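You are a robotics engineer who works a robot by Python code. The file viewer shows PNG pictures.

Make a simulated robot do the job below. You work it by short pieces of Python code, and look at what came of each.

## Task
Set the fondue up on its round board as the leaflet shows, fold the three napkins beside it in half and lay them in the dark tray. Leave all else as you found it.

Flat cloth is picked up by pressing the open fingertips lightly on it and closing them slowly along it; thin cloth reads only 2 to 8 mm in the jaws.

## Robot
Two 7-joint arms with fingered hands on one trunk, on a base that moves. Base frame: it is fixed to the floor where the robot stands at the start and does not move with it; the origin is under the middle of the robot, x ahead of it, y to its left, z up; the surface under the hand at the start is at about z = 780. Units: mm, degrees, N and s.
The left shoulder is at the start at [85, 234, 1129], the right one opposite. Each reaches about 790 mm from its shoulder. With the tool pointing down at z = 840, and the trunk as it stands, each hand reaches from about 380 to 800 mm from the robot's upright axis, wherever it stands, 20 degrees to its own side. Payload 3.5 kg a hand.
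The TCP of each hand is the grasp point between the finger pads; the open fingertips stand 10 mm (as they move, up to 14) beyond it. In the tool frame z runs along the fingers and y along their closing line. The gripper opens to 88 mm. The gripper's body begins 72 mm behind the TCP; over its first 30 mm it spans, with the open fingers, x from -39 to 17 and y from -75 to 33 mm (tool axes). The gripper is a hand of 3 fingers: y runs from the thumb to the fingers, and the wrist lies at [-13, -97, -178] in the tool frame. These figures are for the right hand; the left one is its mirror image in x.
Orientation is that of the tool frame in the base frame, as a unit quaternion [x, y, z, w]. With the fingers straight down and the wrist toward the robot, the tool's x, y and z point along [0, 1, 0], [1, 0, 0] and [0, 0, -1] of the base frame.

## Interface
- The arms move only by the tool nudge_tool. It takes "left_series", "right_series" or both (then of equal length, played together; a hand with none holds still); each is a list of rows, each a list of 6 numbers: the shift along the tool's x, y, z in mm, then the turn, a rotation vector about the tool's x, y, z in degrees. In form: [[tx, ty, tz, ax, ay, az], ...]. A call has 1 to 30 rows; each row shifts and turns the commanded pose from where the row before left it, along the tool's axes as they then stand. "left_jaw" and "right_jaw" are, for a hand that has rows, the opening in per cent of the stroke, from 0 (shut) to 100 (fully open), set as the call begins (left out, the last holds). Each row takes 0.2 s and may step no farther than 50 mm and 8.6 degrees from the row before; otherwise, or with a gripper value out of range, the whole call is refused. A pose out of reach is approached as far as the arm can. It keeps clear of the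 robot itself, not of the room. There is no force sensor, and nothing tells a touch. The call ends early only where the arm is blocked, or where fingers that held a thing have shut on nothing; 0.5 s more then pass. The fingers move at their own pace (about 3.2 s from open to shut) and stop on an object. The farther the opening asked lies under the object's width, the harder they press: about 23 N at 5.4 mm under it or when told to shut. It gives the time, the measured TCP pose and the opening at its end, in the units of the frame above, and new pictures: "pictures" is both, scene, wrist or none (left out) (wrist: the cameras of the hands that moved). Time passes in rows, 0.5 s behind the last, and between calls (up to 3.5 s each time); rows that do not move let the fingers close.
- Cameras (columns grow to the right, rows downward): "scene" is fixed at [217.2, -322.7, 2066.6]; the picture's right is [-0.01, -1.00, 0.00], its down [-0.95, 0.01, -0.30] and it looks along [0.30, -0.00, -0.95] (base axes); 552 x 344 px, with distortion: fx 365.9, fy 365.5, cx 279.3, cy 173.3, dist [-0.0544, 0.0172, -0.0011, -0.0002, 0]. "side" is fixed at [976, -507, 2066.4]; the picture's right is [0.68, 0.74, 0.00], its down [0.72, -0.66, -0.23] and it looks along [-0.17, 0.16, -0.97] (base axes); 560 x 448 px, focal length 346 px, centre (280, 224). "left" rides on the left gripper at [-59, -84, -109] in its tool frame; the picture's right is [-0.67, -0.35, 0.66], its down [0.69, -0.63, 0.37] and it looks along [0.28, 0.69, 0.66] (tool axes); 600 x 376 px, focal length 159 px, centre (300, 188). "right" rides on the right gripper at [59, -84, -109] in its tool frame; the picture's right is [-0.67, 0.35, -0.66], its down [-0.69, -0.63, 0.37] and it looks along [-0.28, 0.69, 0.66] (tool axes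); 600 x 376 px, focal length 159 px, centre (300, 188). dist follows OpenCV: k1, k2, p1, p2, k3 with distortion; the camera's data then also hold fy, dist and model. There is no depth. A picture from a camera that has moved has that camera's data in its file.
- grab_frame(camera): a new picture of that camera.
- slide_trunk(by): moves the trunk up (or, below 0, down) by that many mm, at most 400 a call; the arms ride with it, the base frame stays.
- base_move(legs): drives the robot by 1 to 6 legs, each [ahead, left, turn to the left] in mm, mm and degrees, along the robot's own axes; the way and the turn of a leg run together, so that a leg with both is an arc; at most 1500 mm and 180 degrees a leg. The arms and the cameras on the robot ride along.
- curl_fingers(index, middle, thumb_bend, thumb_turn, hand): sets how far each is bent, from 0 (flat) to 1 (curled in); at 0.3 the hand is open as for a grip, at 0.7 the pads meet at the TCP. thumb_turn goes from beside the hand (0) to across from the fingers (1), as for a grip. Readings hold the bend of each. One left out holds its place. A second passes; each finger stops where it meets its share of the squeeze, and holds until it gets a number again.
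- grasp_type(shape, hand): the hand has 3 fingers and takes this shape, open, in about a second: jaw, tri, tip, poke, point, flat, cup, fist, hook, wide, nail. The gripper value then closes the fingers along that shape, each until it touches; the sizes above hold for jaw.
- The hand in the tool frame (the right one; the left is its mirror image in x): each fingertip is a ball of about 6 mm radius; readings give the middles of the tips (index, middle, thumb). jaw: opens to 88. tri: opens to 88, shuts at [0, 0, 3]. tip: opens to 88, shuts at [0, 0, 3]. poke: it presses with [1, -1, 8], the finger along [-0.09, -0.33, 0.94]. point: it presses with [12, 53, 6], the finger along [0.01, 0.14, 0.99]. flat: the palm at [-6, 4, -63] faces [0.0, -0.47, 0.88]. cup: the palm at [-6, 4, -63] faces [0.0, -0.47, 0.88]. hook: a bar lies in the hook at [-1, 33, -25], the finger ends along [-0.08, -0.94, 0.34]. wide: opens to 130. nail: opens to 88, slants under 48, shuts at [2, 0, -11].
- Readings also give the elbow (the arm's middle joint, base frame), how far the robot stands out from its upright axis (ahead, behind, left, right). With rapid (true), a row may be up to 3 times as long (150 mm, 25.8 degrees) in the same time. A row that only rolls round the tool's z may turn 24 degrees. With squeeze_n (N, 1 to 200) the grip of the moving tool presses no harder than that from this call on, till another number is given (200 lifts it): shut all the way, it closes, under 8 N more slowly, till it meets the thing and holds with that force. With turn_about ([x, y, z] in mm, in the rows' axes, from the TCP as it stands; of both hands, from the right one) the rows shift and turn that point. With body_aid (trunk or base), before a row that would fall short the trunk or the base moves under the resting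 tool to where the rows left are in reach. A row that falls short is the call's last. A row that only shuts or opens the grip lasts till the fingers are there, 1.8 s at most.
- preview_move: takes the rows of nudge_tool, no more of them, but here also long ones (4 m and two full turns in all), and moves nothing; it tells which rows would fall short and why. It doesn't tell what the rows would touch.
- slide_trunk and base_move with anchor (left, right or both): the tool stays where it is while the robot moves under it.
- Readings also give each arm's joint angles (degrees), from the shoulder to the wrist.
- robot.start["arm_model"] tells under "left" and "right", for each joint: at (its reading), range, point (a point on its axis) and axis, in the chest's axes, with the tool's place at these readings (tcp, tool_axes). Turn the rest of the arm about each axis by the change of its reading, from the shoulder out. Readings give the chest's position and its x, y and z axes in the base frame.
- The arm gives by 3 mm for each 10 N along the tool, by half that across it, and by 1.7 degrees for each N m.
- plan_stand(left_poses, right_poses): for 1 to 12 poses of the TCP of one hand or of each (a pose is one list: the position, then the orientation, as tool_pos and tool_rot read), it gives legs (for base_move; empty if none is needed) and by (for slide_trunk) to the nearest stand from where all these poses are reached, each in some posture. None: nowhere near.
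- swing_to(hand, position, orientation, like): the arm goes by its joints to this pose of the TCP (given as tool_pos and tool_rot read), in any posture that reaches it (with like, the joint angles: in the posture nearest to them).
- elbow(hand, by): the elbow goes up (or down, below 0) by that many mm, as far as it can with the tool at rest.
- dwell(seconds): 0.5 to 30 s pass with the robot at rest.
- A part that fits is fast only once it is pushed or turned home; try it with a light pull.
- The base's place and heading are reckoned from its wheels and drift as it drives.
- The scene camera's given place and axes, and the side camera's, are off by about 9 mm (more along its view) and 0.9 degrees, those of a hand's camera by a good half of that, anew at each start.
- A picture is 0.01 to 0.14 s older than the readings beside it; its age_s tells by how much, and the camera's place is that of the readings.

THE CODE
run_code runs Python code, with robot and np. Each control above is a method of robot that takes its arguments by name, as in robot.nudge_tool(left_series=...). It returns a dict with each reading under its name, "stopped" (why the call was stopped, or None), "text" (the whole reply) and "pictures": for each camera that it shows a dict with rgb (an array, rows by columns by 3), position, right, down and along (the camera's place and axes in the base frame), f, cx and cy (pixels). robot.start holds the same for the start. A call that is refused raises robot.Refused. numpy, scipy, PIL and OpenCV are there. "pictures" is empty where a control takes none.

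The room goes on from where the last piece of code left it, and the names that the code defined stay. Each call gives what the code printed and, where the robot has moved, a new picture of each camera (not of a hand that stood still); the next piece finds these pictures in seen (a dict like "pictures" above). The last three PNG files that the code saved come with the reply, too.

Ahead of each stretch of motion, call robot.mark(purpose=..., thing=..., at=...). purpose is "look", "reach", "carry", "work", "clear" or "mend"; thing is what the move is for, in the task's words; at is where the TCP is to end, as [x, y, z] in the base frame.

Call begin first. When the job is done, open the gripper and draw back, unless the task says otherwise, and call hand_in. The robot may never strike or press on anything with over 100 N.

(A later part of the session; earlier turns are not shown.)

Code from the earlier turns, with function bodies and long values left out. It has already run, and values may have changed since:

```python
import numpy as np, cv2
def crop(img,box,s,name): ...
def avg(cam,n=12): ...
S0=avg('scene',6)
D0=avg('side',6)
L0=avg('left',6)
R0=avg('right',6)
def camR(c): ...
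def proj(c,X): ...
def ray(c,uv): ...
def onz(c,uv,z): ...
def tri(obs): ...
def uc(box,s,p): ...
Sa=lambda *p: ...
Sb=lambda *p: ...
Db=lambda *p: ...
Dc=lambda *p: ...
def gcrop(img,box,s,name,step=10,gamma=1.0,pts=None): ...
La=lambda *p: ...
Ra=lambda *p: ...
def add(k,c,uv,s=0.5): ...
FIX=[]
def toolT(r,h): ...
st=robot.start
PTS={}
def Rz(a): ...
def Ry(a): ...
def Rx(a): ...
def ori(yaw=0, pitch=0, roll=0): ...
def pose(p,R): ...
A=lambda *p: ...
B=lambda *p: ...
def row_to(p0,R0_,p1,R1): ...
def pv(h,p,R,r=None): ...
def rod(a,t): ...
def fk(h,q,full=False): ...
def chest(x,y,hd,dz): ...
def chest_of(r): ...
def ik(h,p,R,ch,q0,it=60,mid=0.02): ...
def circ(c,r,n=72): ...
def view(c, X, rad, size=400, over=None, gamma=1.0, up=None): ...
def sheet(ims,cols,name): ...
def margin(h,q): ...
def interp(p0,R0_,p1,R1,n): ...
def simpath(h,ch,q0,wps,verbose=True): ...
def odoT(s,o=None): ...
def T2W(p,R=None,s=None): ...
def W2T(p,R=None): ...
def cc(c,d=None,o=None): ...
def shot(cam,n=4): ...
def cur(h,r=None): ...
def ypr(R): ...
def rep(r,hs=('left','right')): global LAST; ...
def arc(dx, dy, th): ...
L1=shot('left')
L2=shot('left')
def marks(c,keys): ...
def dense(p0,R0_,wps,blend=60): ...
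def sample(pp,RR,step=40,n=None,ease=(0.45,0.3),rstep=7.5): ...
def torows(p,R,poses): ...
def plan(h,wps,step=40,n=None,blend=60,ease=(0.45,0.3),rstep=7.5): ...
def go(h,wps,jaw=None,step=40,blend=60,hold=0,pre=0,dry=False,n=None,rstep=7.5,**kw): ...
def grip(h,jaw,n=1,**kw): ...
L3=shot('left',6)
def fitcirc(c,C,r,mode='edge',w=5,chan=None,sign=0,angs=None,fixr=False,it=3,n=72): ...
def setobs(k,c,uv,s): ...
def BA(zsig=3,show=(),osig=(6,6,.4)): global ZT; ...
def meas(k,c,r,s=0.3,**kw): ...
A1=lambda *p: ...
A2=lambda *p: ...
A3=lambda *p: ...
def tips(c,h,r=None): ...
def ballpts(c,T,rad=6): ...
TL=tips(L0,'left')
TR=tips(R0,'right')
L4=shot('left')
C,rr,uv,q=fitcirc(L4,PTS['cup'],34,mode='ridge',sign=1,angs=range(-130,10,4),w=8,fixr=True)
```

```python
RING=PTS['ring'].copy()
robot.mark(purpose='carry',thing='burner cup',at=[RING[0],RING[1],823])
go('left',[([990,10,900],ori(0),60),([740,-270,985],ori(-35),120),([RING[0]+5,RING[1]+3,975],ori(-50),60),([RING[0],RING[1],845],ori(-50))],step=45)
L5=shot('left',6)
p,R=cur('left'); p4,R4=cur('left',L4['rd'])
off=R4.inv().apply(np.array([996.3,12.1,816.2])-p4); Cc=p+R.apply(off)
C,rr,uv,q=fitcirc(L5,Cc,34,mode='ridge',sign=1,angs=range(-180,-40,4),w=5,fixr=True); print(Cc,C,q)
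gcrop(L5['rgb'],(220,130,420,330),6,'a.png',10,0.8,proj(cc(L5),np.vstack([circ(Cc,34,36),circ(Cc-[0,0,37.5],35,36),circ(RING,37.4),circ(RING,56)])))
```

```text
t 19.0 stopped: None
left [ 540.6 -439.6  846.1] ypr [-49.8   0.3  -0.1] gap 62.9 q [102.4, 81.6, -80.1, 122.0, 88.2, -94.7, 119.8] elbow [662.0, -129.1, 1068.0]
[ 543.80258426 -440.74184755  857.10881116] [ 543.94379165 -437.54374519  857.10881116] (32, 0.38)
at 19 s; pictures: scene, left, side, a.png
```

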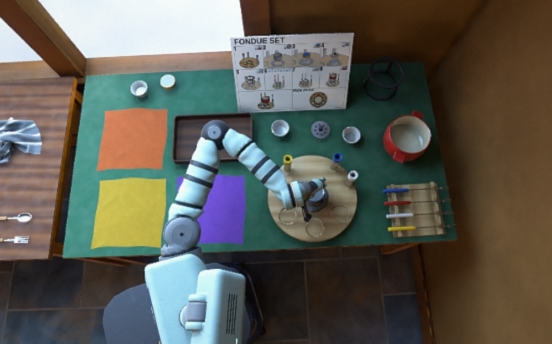

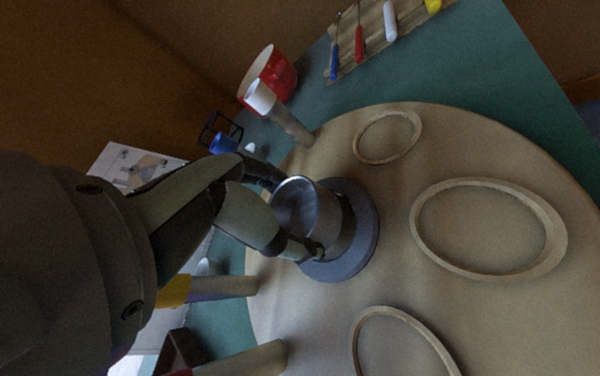

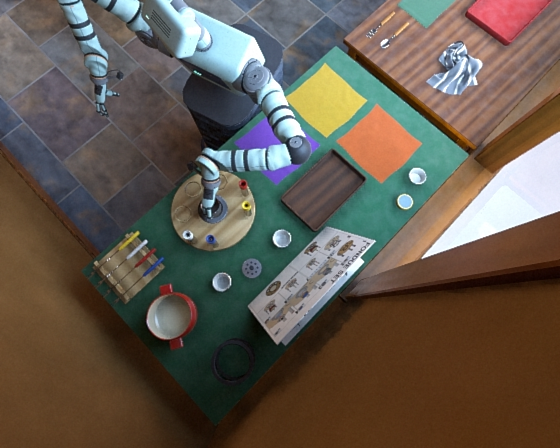

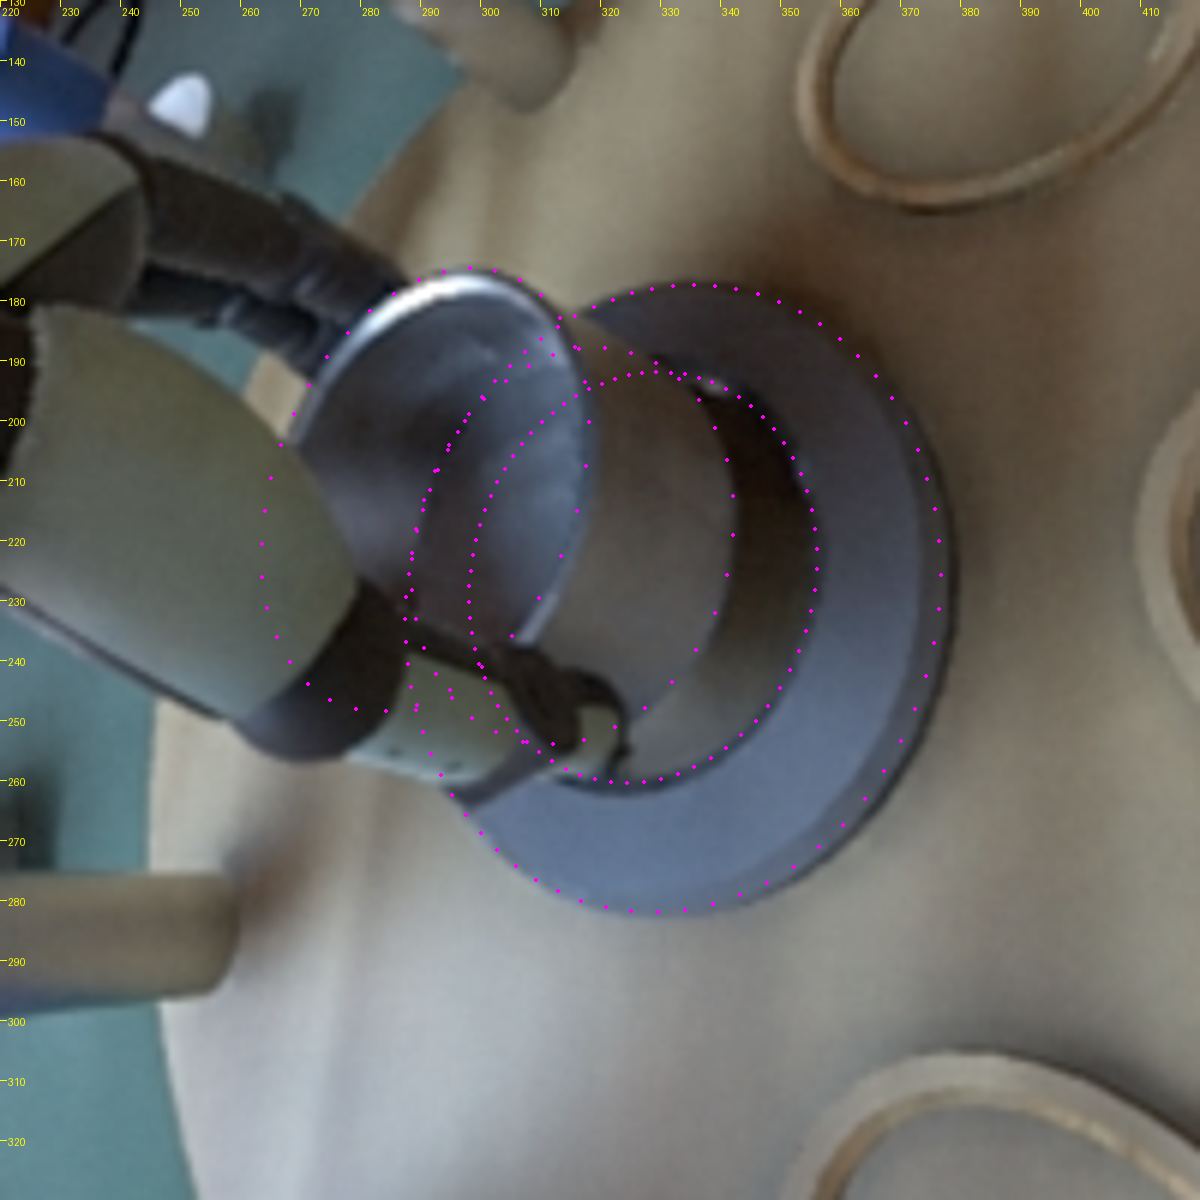

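```python
print(fitcirc(L5,RING,38,angs=range(80,270,4),w=3))
ims=[view(L5,[425,-443,800],60,600,[circ([*PTS['r2'][:2],801],29.5),circ([*PTS['r2'][:2],801],33),circ([*PTS['r2'][:2],796],29.5)],0.7)[0],
     view(L5,[*PTS['whi'][:2],850],80,600,[circ(PTS['whi'],14,24),circ([*PTS['whi'][:2],796],11,24)],0.7)[0],
     view(L5,[*PTS['yel'][:2],820],60,600,[circ([*PTS['yel'][:2],796],11,24)],0.7)[0],
     view(L5,PTS['standtop']-[0,0,50],130,600,None,0.5)[0]]
sheet(ims,2,'a.png')
for k in('r1','r2','r3'): print(k,PTS[k])
```

```text
(array([ 539.92829048, -437.69366711,  803.5623695 ]), np.float64(37.95729280631662), array([323.26407392, 224.79130141]), (48, 0.36))
r1 [ 471.02260689 -349.34146498  799.08214168]
r2 [ 425.92828709 -444.73261766  799.10317396]
r3 [ 476.64479979 -535.88218269  799.11615995]
at 19 s; pictures: a.png
```

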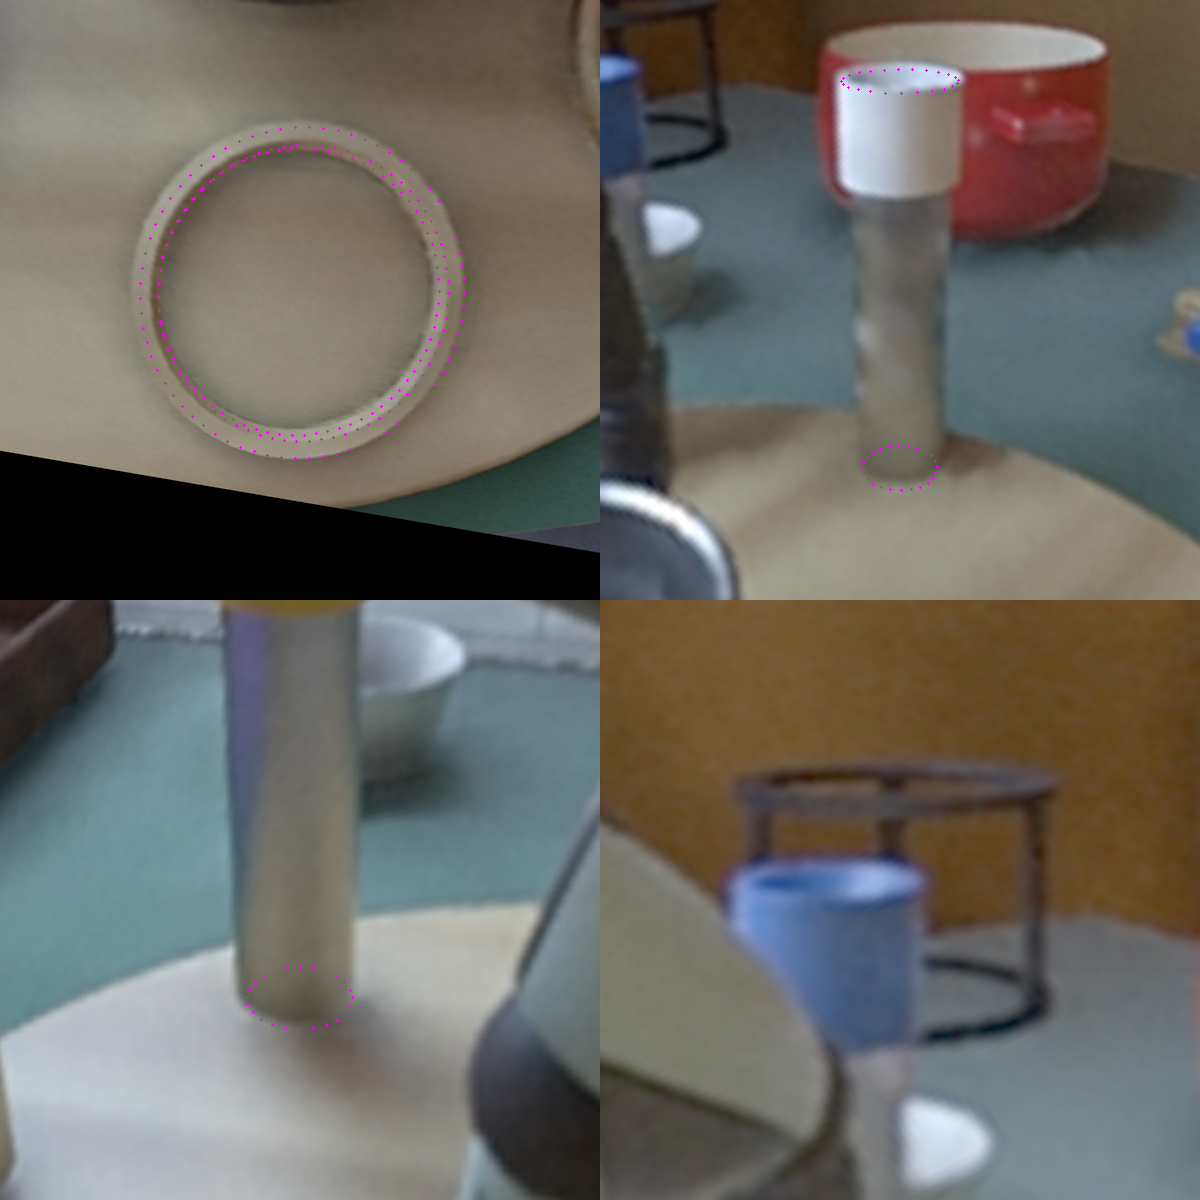

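```python
p,R=cur('left'); t=p+[-3.4,2.7,0]
go('left',[([t[0],t[1],838],ori(-50),4),([t[0],t[1],822.8],ori(-50))],step=10)
L6=shot('left',6)
p,R=cur('left'); Cc=p+R.apply(off)
gcrop(L6['rgb'],(220,130,420,330),6,'a.png',10,0.8,proj(cc(L6),np.vstack([circ(Cc,34,36),circ(Cc-[0,0,37.5],35,36),circ([539.9,-437.7,803.6],38)])))
```

```text
t 20.3 stopped: None
left [ 536.9 -436.7  824.6] ypr [-50.   -0.1   0.3] gap 62.9 q [100.0, 80.4, -81.0, 122.5, 85.1, -93.9, 121.6] elbow [663.0, -133.0, 1059.0]
at 20 s; pictures: scene, left, side, a.png
```

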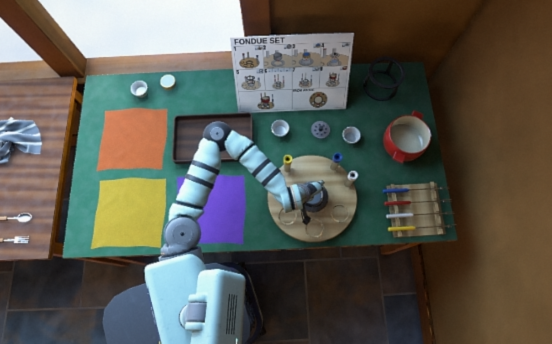

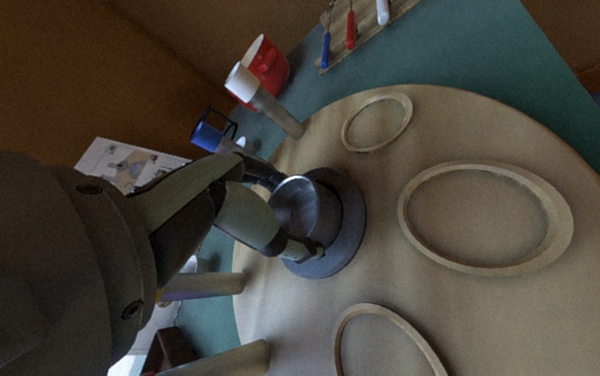

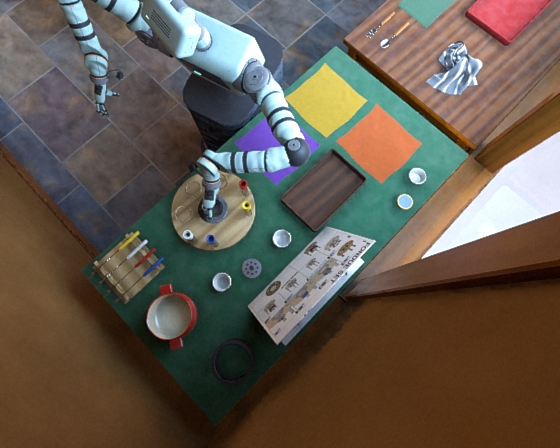

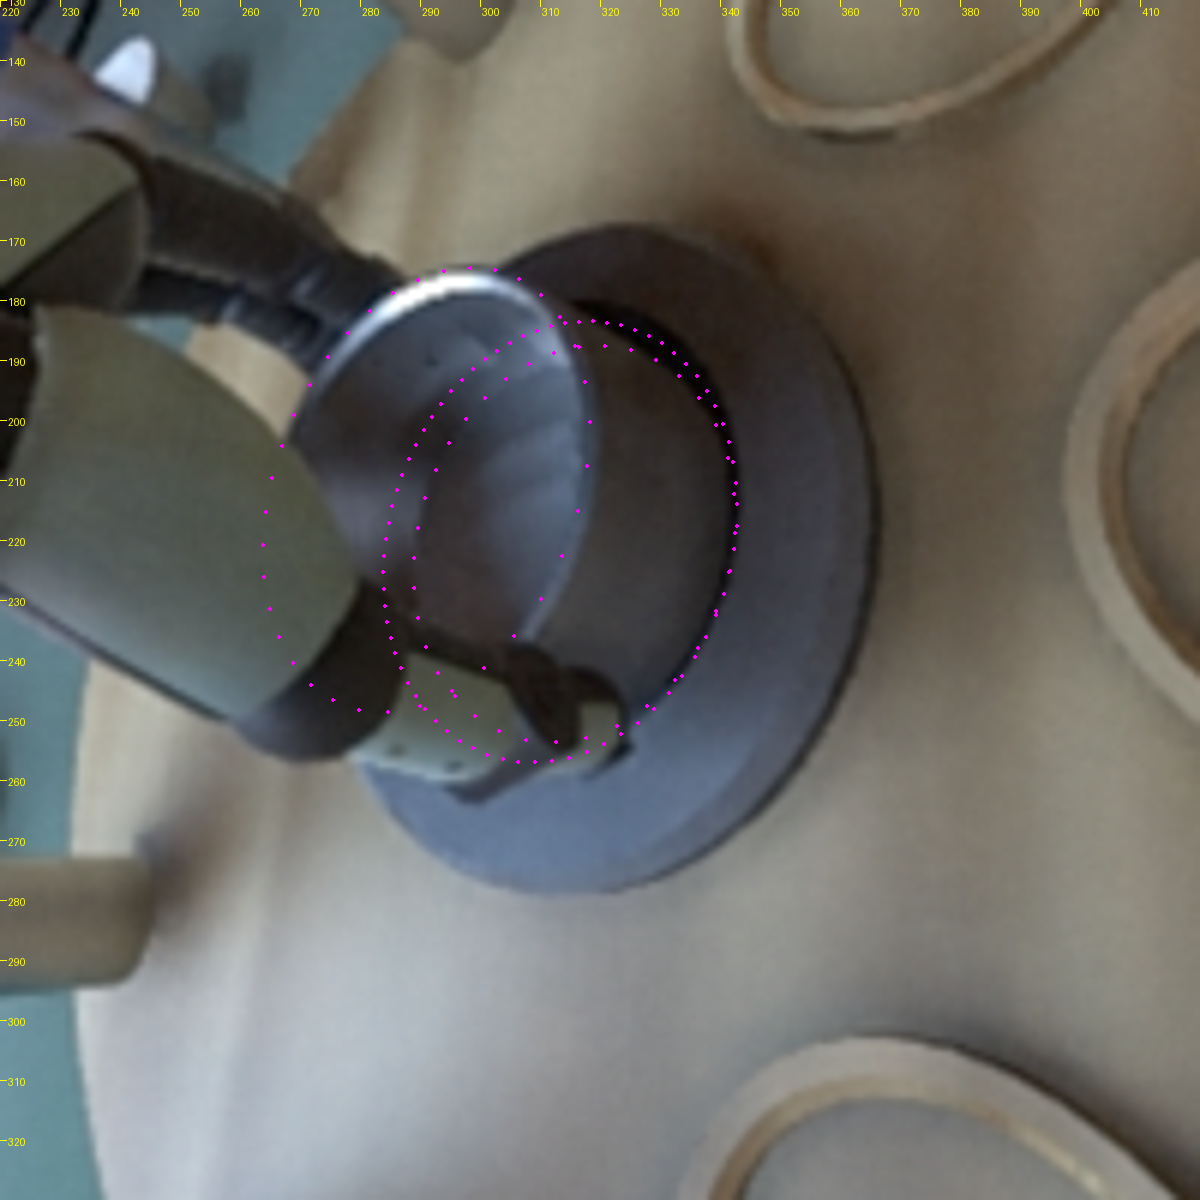

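```python
p,R=cur('left'); CUPTCP=p.copy()
robot.mark(purpose='clear',thing='burner cup',at=[p[0],p[1],880])
go('left',[([p[0],p[1],870],R)],jaw=80,pre=3,step=30)
L7=shot('left',6)
F=PTS['fuel']
robot.mark(purpose='reach',thing='fuel tin',at=[F[0],F[1],799])
go('left',[([p[0]+5,p[1]+5,965],ori(-50),50),([740,-270,965],ori(-35),120),([985,95,910],ori(2),60),([F[0],F[1],840],ori(8))],step=45)
L8=shot('left',6)
for k,c,kw in(('fuel',L8,dict(r=29,chan=[0,0,1],sign=-1,angs=range(-170,130,5))),('bowl1',L8,dict(r=33,chan=[1,0,1],sign=-1))):
    print(k,PTS[k],fitcirc(c,PTS[k],**kw))
gcrop(L7['rgb'],(240,130,440,330),5,'a.png',10,0.7)
gcrop(L8['rgb'],(220,140,400,320),6,'b.png',10,0.7,proj(cc(L8),np.vstack([circ(F,29,36),circ([F[0],F[1],779],29,36)])))
```

```text
t 22.7 stopped: None
left [ 536.9 -436.1  868.6] ypr [-49.8  -0.1   0.1] gap 79.2 q [105.1, 82.2, -78.7, 122.2, 93.3, -97.8, 119.5] elbow [661.0, -127.0, 1078.0]
t 27.9 stopped: None
left [1025.8  120.4  838.2] ypr [ 7.6 -0.4  0.3] gap 79.2 q [136.8, 132.6, -131.9, 40.7, 106.9, -58.5, 31.8] elbow [641.0, 118.0, 1035.0]
fuel [1022.41986429  122.46341878  800.69209969] (array([1022.27544554,  123.03033783,  800.69209969]), np.float64(29.28565916729004), array([320.17265752, 226.63665492]), (57, 0.11))
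bowl1 [985.42362743 230.30494799 812.33412375] (array([985.23364003, 230.79331004, 812.33412375]), np.float64(33.50023844725052), array([254.28583045, 300.45418732]), (72, 0.11))
at 28 s; pictures: scene, left, side, a.png, b.png
```

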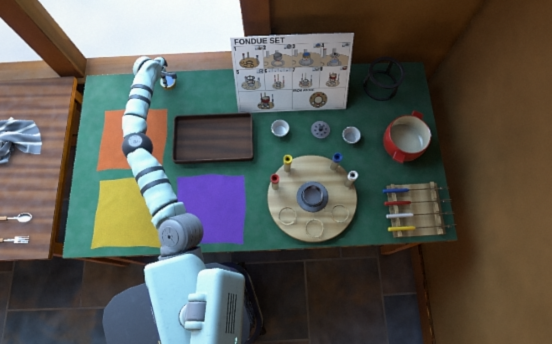

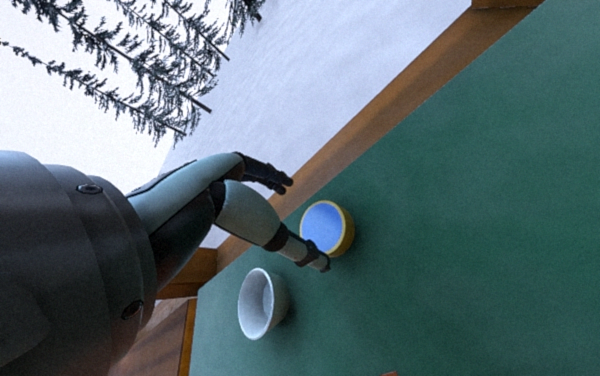

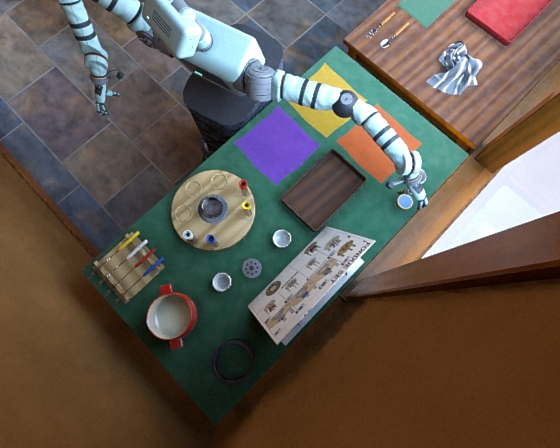

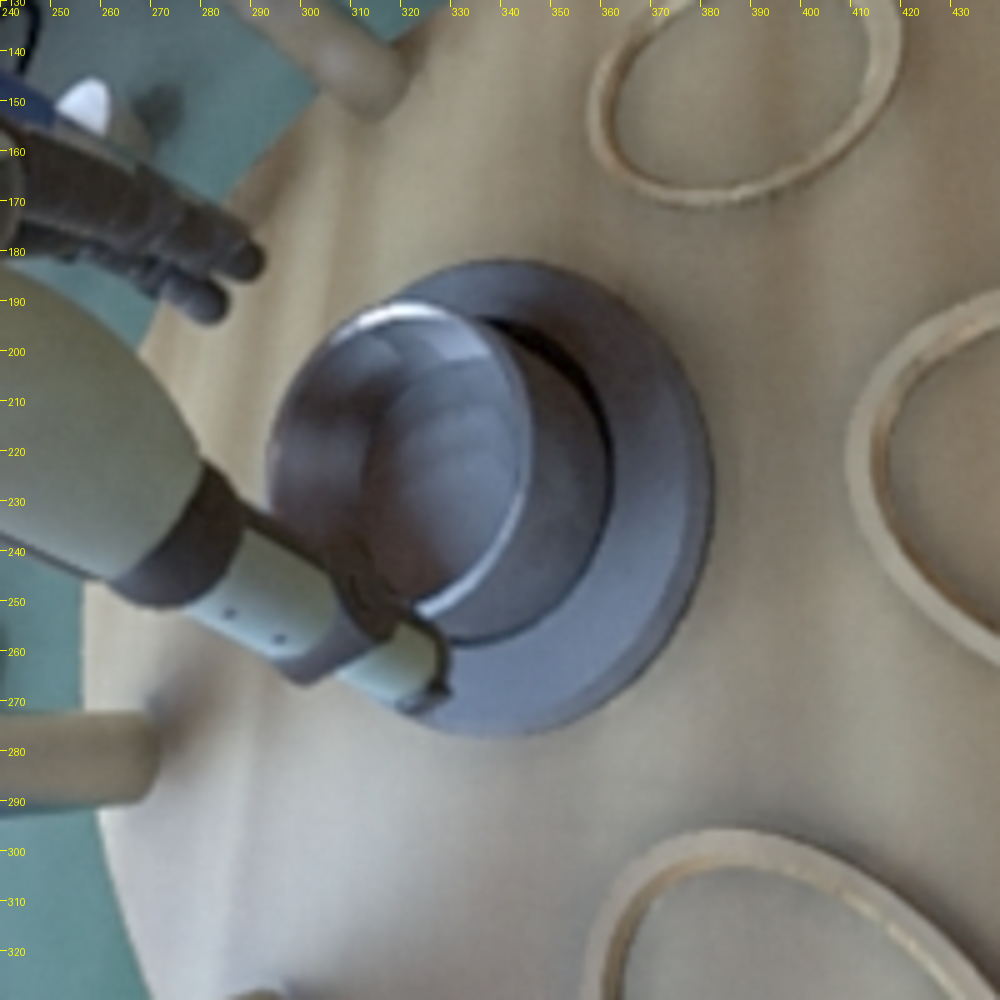

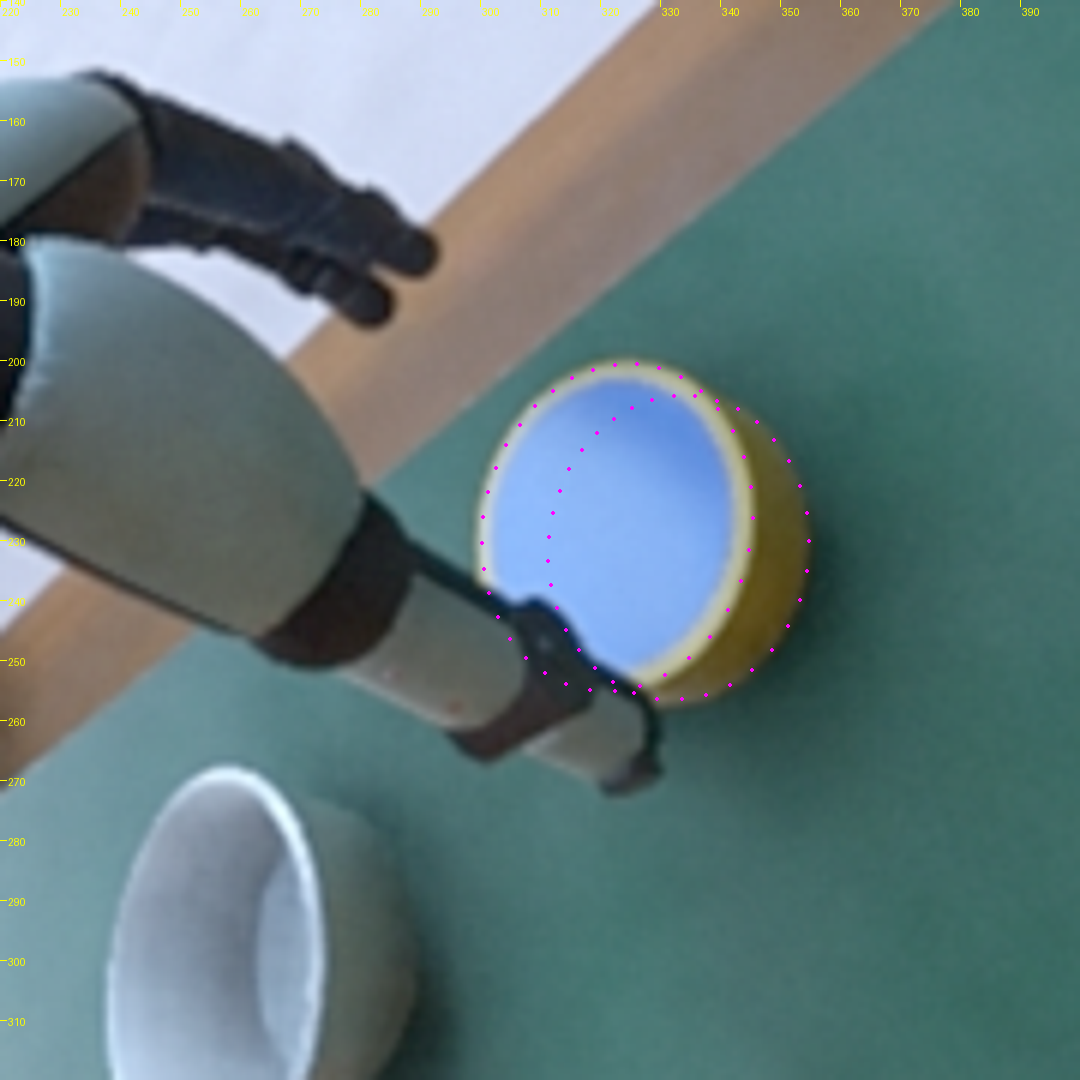

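```python
meas('fuel',L8,29,chan=[0,0,1],sign=-1,angs=range(-170,130,5)); meas('bowl1',L8,33,chan=[1,0,1],sign=-1)
meas('bowl1',L4,33,chan=[1,0,1],sign=-1,s=0.6)
for c in(L5,L6,L7):
    for k in('r2','r3'):
        C,rr,uv,q=fitcirc(c,[*PTS[k][:2],802],33.3,w=2.0,it=2); print(k,C.round(1),round(rr,1),q)
BA(zsig=0.5,show=['fuel','bowl1','ring','lid','red'])
F=PTS['fuel']; Ft=fitcirc(L8,F,29,chan=[0,0,1],sign=-1,angs=range(-170,130,5))[0]; print(Ft)
R=ori(8); t=Ft-R.apply([1,0,0])
go('left',[([t[0],t[1],820],R,8),([t[0],t[1],800.5],R)],step=20)
grip('left',0,squeeze_n=10)
L9=shot('left',6)
C,rr,uv,q=fitcirc(L9,F,29.3,chan=[0,0,1],sign=-1,angs=range(-130,40,5),fixr=True); print(C,q)
gcrop(L9['rgb'],(220,140,400,320),6,'a.png',10,0.7,proj(cc(L9),np.vstack([circ(C,29.3,36),circ([C[0],C[1],780],29.3,36),ballpts(L9,tips(L9,'left'),5)])))
```

```text
fuel left [1022.3  123.   800.7] r 29.3 (57, 0.11)
bowl1 left [985.2 230.8 812.3] r 33.5 (72, 0.11)
bowl1 left [985.4 230.9 812.3] r 34.1 (72, 0.52)
r2 [ 426.5 -443.4  802. ] 33.4 (72, 0.09)
r3 [ 478.5 -535.5  802. ] 33.5 (72, 0.16)
r2 [ 425.7 -444.9  802. ] 31.9 (72, 0.52)
r3 [ 476.5 -535.1  802. ] 32.1 (72, 0.5)
r2 [ 425.5 -444.6  802. ] 31.6 (72, 0.39)
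r3 [ 476.3 -534.8  802. ] 31.6 (72, 0.22)
  fix left [0.1 0.6]
  fix left [0.3 0.2]
  fix left [ 0.1 -0.6]
  fix right [0.2 0.9]
  fix right [0.2 0.2]
  fix right [ 0.2 -0.7]
{'scene': [-5.24, -4.64, -6.34, 0.49, 0.02, 0.13], 'side': [-2.99, 0.38, -7.8, 0.27, 0.55, 0.44], 'left': [5.82, 1.61, -2.18, -0.46, 0.17, -0.01], 'right': [2.96, -0.28, 3.39, -0.37, 0.08, -0.09]} ZT 779.8 {1: [-0.51, -3.08, 0.22]}
fuel [1020.9  122.5  801.8]
bowl1 [983.8 229.9 813.5]
ring [ 539.1 -438.6  804.6]
lid [ 806.2 -481.9  789.6]
red [ 577.3 -306.6  909. ]
[1020.87238506  122.54581784  801.81075412]
t 29.1 stopped: None
left [1020.9  121.1  800.4] ypr [ 8.2 -0.  -0.3] gap 79.2 q [140.4, 134.9, -139.0, 43.1, 104.3, -52.5, 33.3] elbow [638.0, 124.0, 1021.0]
t 31.0 stopped: None
left [1020.9  121.1  800.8] ypr [ 8.2 -0.  -0.3] gap 52.5 q [140.4, 134.8, -138.9, 43.1, 104.3, -52.6, 33.3] elbow [638.0, 124.0, 1021.0]
[[-5.0, 31.9, 4.2], [8.8, 32.3, 2.6], [0.0, -33.0, 2.5]]
[1022.2210814   123.43266914  801.81075412] (34, 0.26)
at 31 s; pictures: scene, left, side, a.png
```

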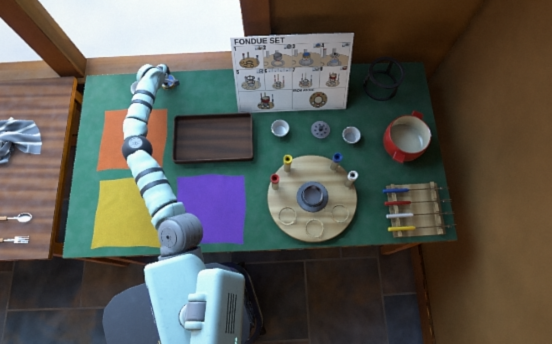

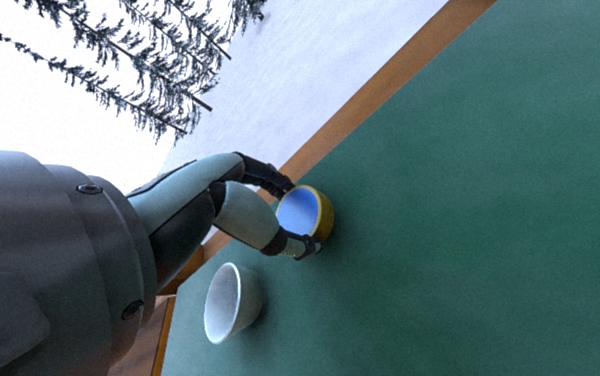

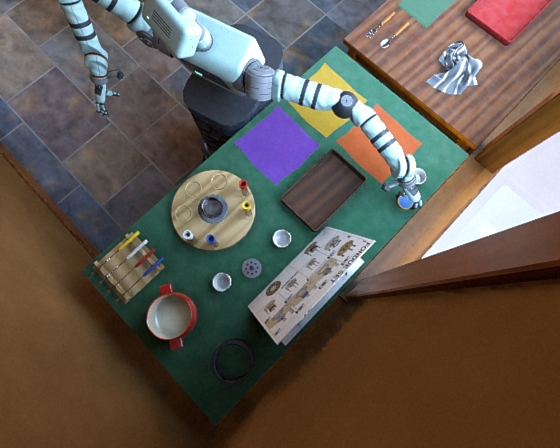

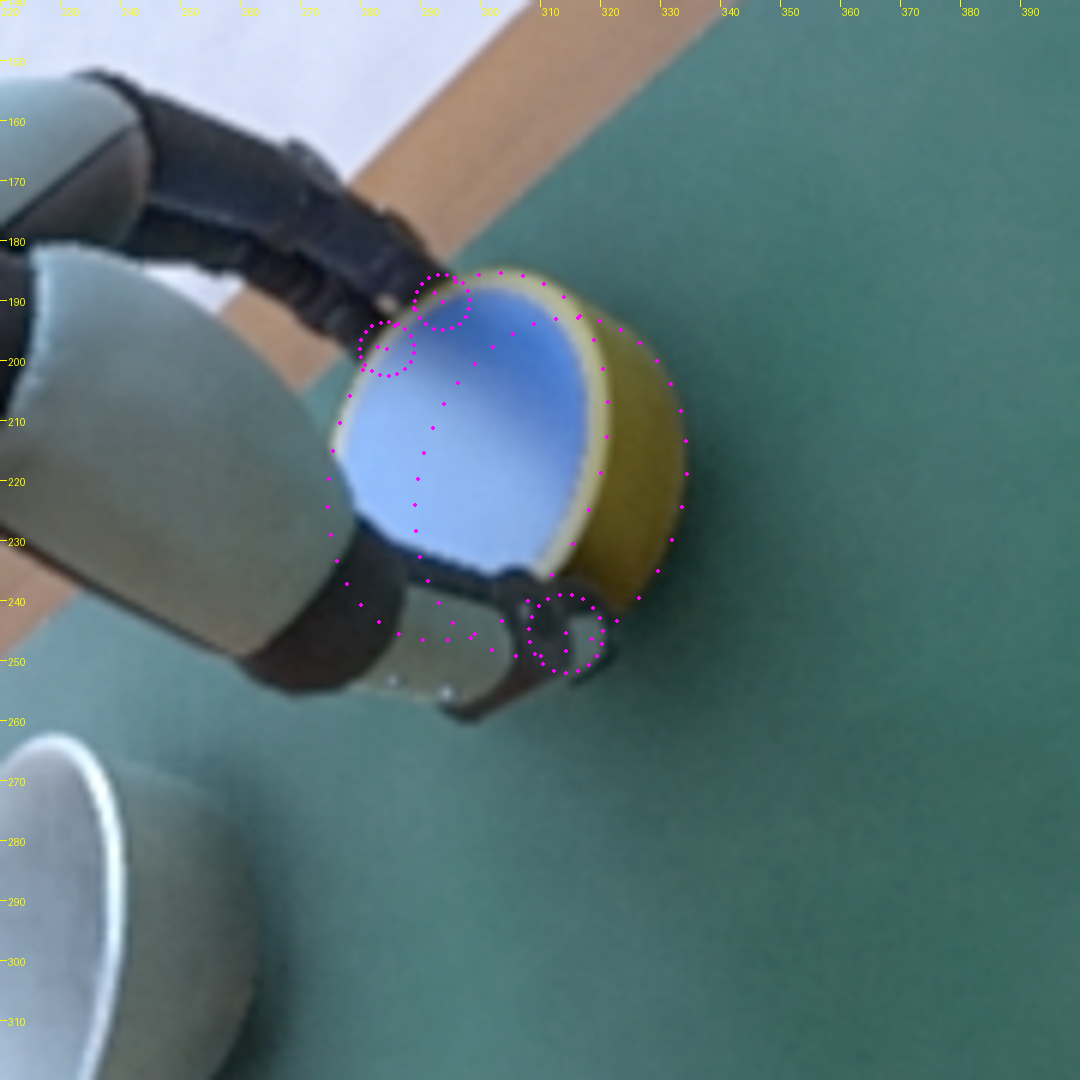

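```python
p9,R9=cur('left'); offF=R9.inv().apply(C-p9); print(offF)
Cb,rr,uv,q=fitcirc(L7,[539,-438,836.8],35.3,w=3,angs=range(-170,60,5)); print(Cb,rr,q)
Cb2,rr,uv,q=fitcirc(L7,[539,-438,836.8],34,w=3,mode='ridge',sign=1,angs=range(-170,-80,5),fixr=True); print(Cb2,rr,q)
R=ori(-50); t=np.array([538.8,-438,0])-R.apply(offF)
robot.mark(purpose='carry',thing='fuel tin',at=[t[0],t[1],848])
go('left',[([1012,115,885],ori(6),50),([740,-270,980],ori(-35),120),([t[0]+5,t[1]+3,970],R,55),([t[0],t[1],868],R)],step=42)
L10=shot('left',6)
p,R=cur('left'); Cf=p+R.apply(offF); print(Cf,fitcirc(L10,Cf,29.3,chan=[1,1,1],sign=-1,angs=range(-190,-20,5),fixr=True))
gcrop(L10['rgb'],(240,150,400,300),7,'a.png',10,0.7,proj(cc(L10),np.vstack([circ(Cf,29.3,36),circ(Cf-[0,0,22],29.3,36),circ(Cb,35.3)])))
```

```text
[ 2.09698133  1.65255608 -1.02325566]
[ 538.2018952  -435.75301814  836.8       ] 35.02699527253866 (46, 0.4)
[ 541.52142345 -435.54903353  836.8       ] 34 (12, 0.4)
t 36.6 stopped: None
left [ 535.  -438.   864.9] ypr [-50.   -0.2   0.4] gap 51.9 q [103.1, 81.5, -76.5, 122.0, 93.3, -99.2, 119.7] elbow [662.0, -130.0, 1071.0]
[ 537.65380903 -437.94568574  865.93338235] (array([ 537.22018267, -435.9885039 ,  865.93338235]), 29.3, array([295.17495531, 215.0173021 ]), (33, 0.33))
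at 37 s; pictures: scene, left, side, a.png
```

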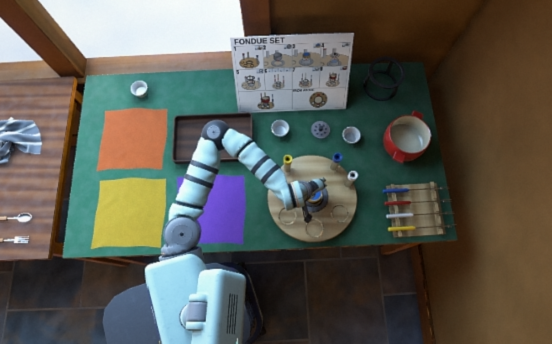

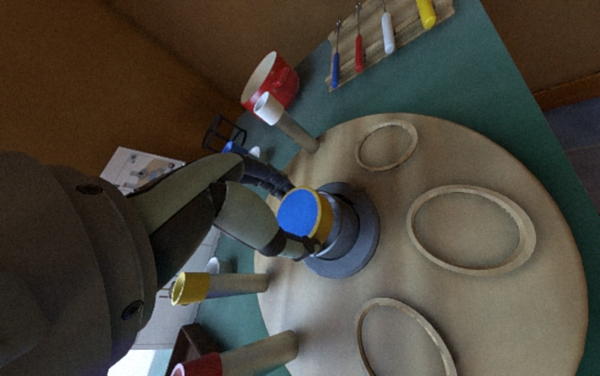

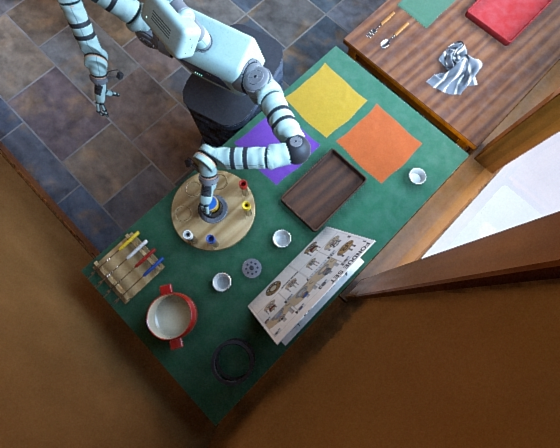

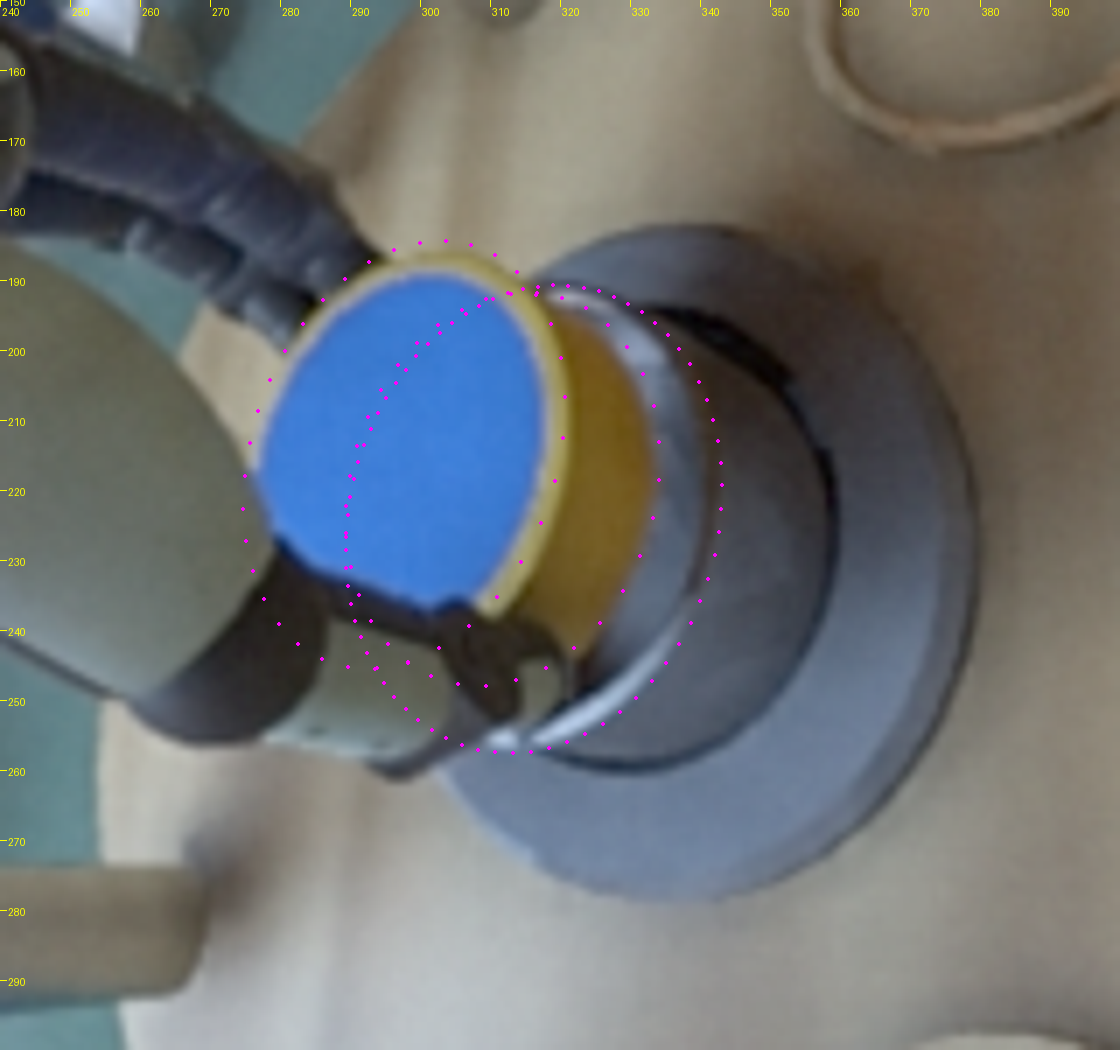

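```python
p,R=cur('left'); t=p+[1.3,0.1,0]; R=ori(-50)
go('left',[([t[0],t[1],858],R,3),([t[0],t[1],847],R)],step=9)
L11=shot('left',4)
gcrop(L11['rgb'],(240,150,400,300),6,'a.png',10,0.7)
```

```text
t 37.8 stopped: None
left [ 536.6 -438.2  847.4] ypr [-50.    0.1   0.1] gap 52.2 q [100.5, 81.2, -76.9, 122.5, 89.3, -97.1, 120.3] elbow [663.0, -130.0, 1062.0]
at 38 s; pictures: scene, left, side, a.png
```

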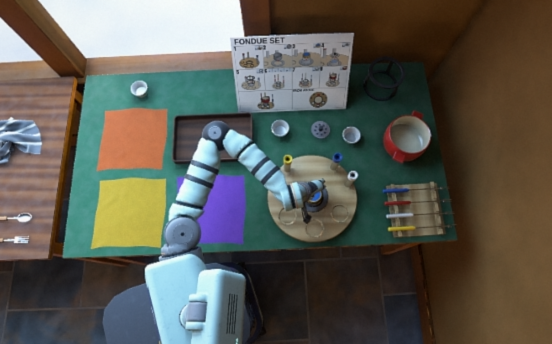

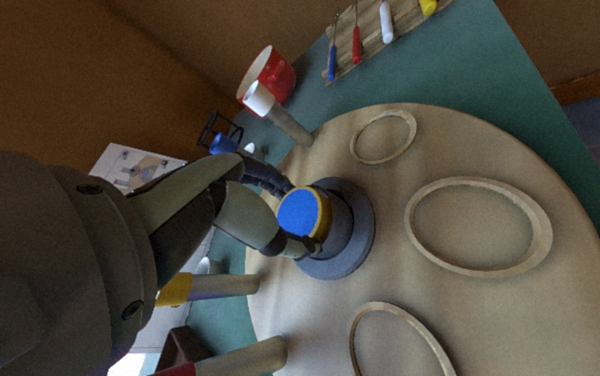

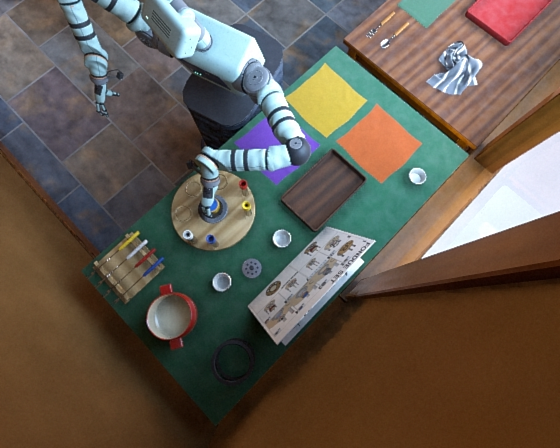

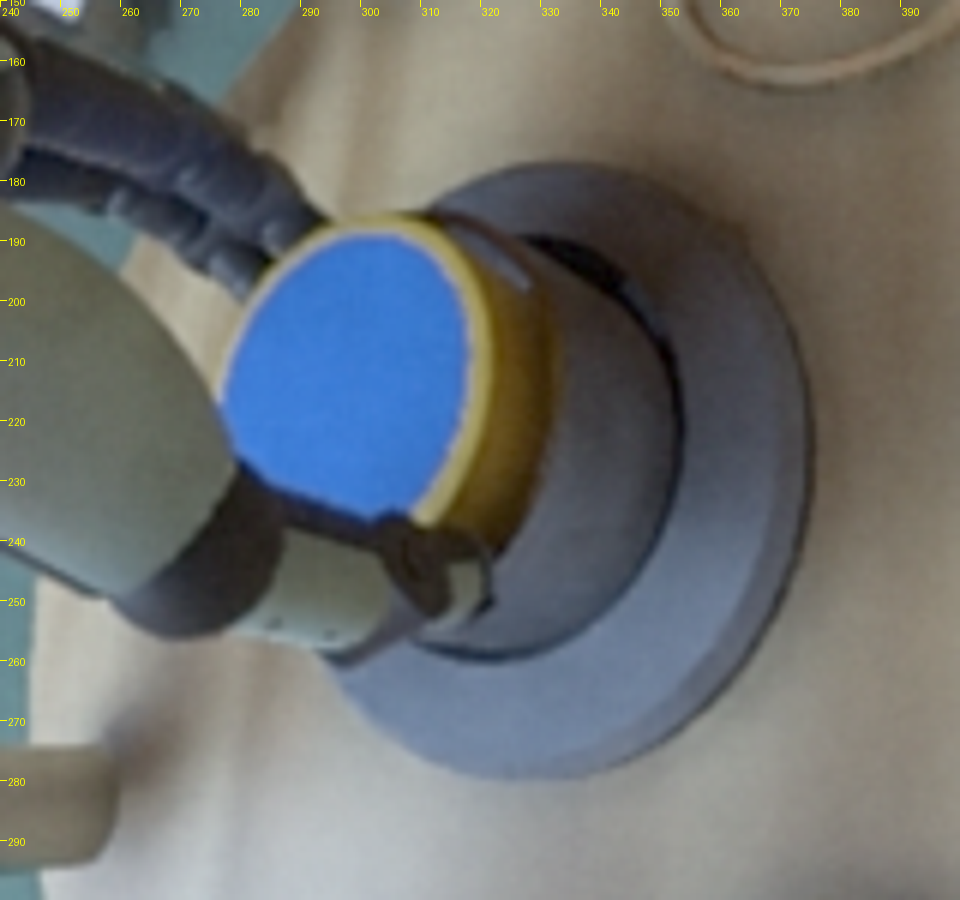

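```python
p,R=cur('left'); R=ori(-50)
robot.mark(purpose='clear',thing='fuel tin',at=[p[0],p[1],880])
go('left',[([p[0],p[1],880],R)],jaw=66,pre=4,step=30)
L12=shot('left',6)
Lc=PTS['lid']
robot.mark(purpose='reach',thing='burner lid',at=[Lc[0],Lc[1],804])
go('left',[([p[0]+25,p[1]-3,945],R,40),([765,-472,940],R,60),([Lc[0],Lc[1],845],R)],jaw=36,step=42)
L13=shot('left',6)
gcrop(L12['rgb'],(260,150,420,300),5,'a.png',10,0.7)
gcrop(L13['rgb'],(250,150,410,300),7,'b.png',10,0.6,proj(cc(L13),np.vstack([circ(Lc,36.5,36),circ([Lc[0],Lc[1],808],6.5,12)])))
```

```text
t 40.4 stopped: None
left [ 536.5 -438.1  879.7] ypr [-50.1  -0.2  -0.3] gap 66.1 q [104.2, 82.4, -75.2, 121.6, 95.4, -99.6, 118.5] elbow [662.0, -126.0, 1076.0]
t 43.2 stopped: None
left [ 807.1 -481.4  845.7] ypr [-50.  -0.   0.] gap 36.0 q [89.0, 81.5, -69.3, 68.2, 94.4, -65.6, 53.8] elbow [671.0, -119.0, 1035.0]
at 43 s; pictures: scene, left, side, a.png, b.png
```

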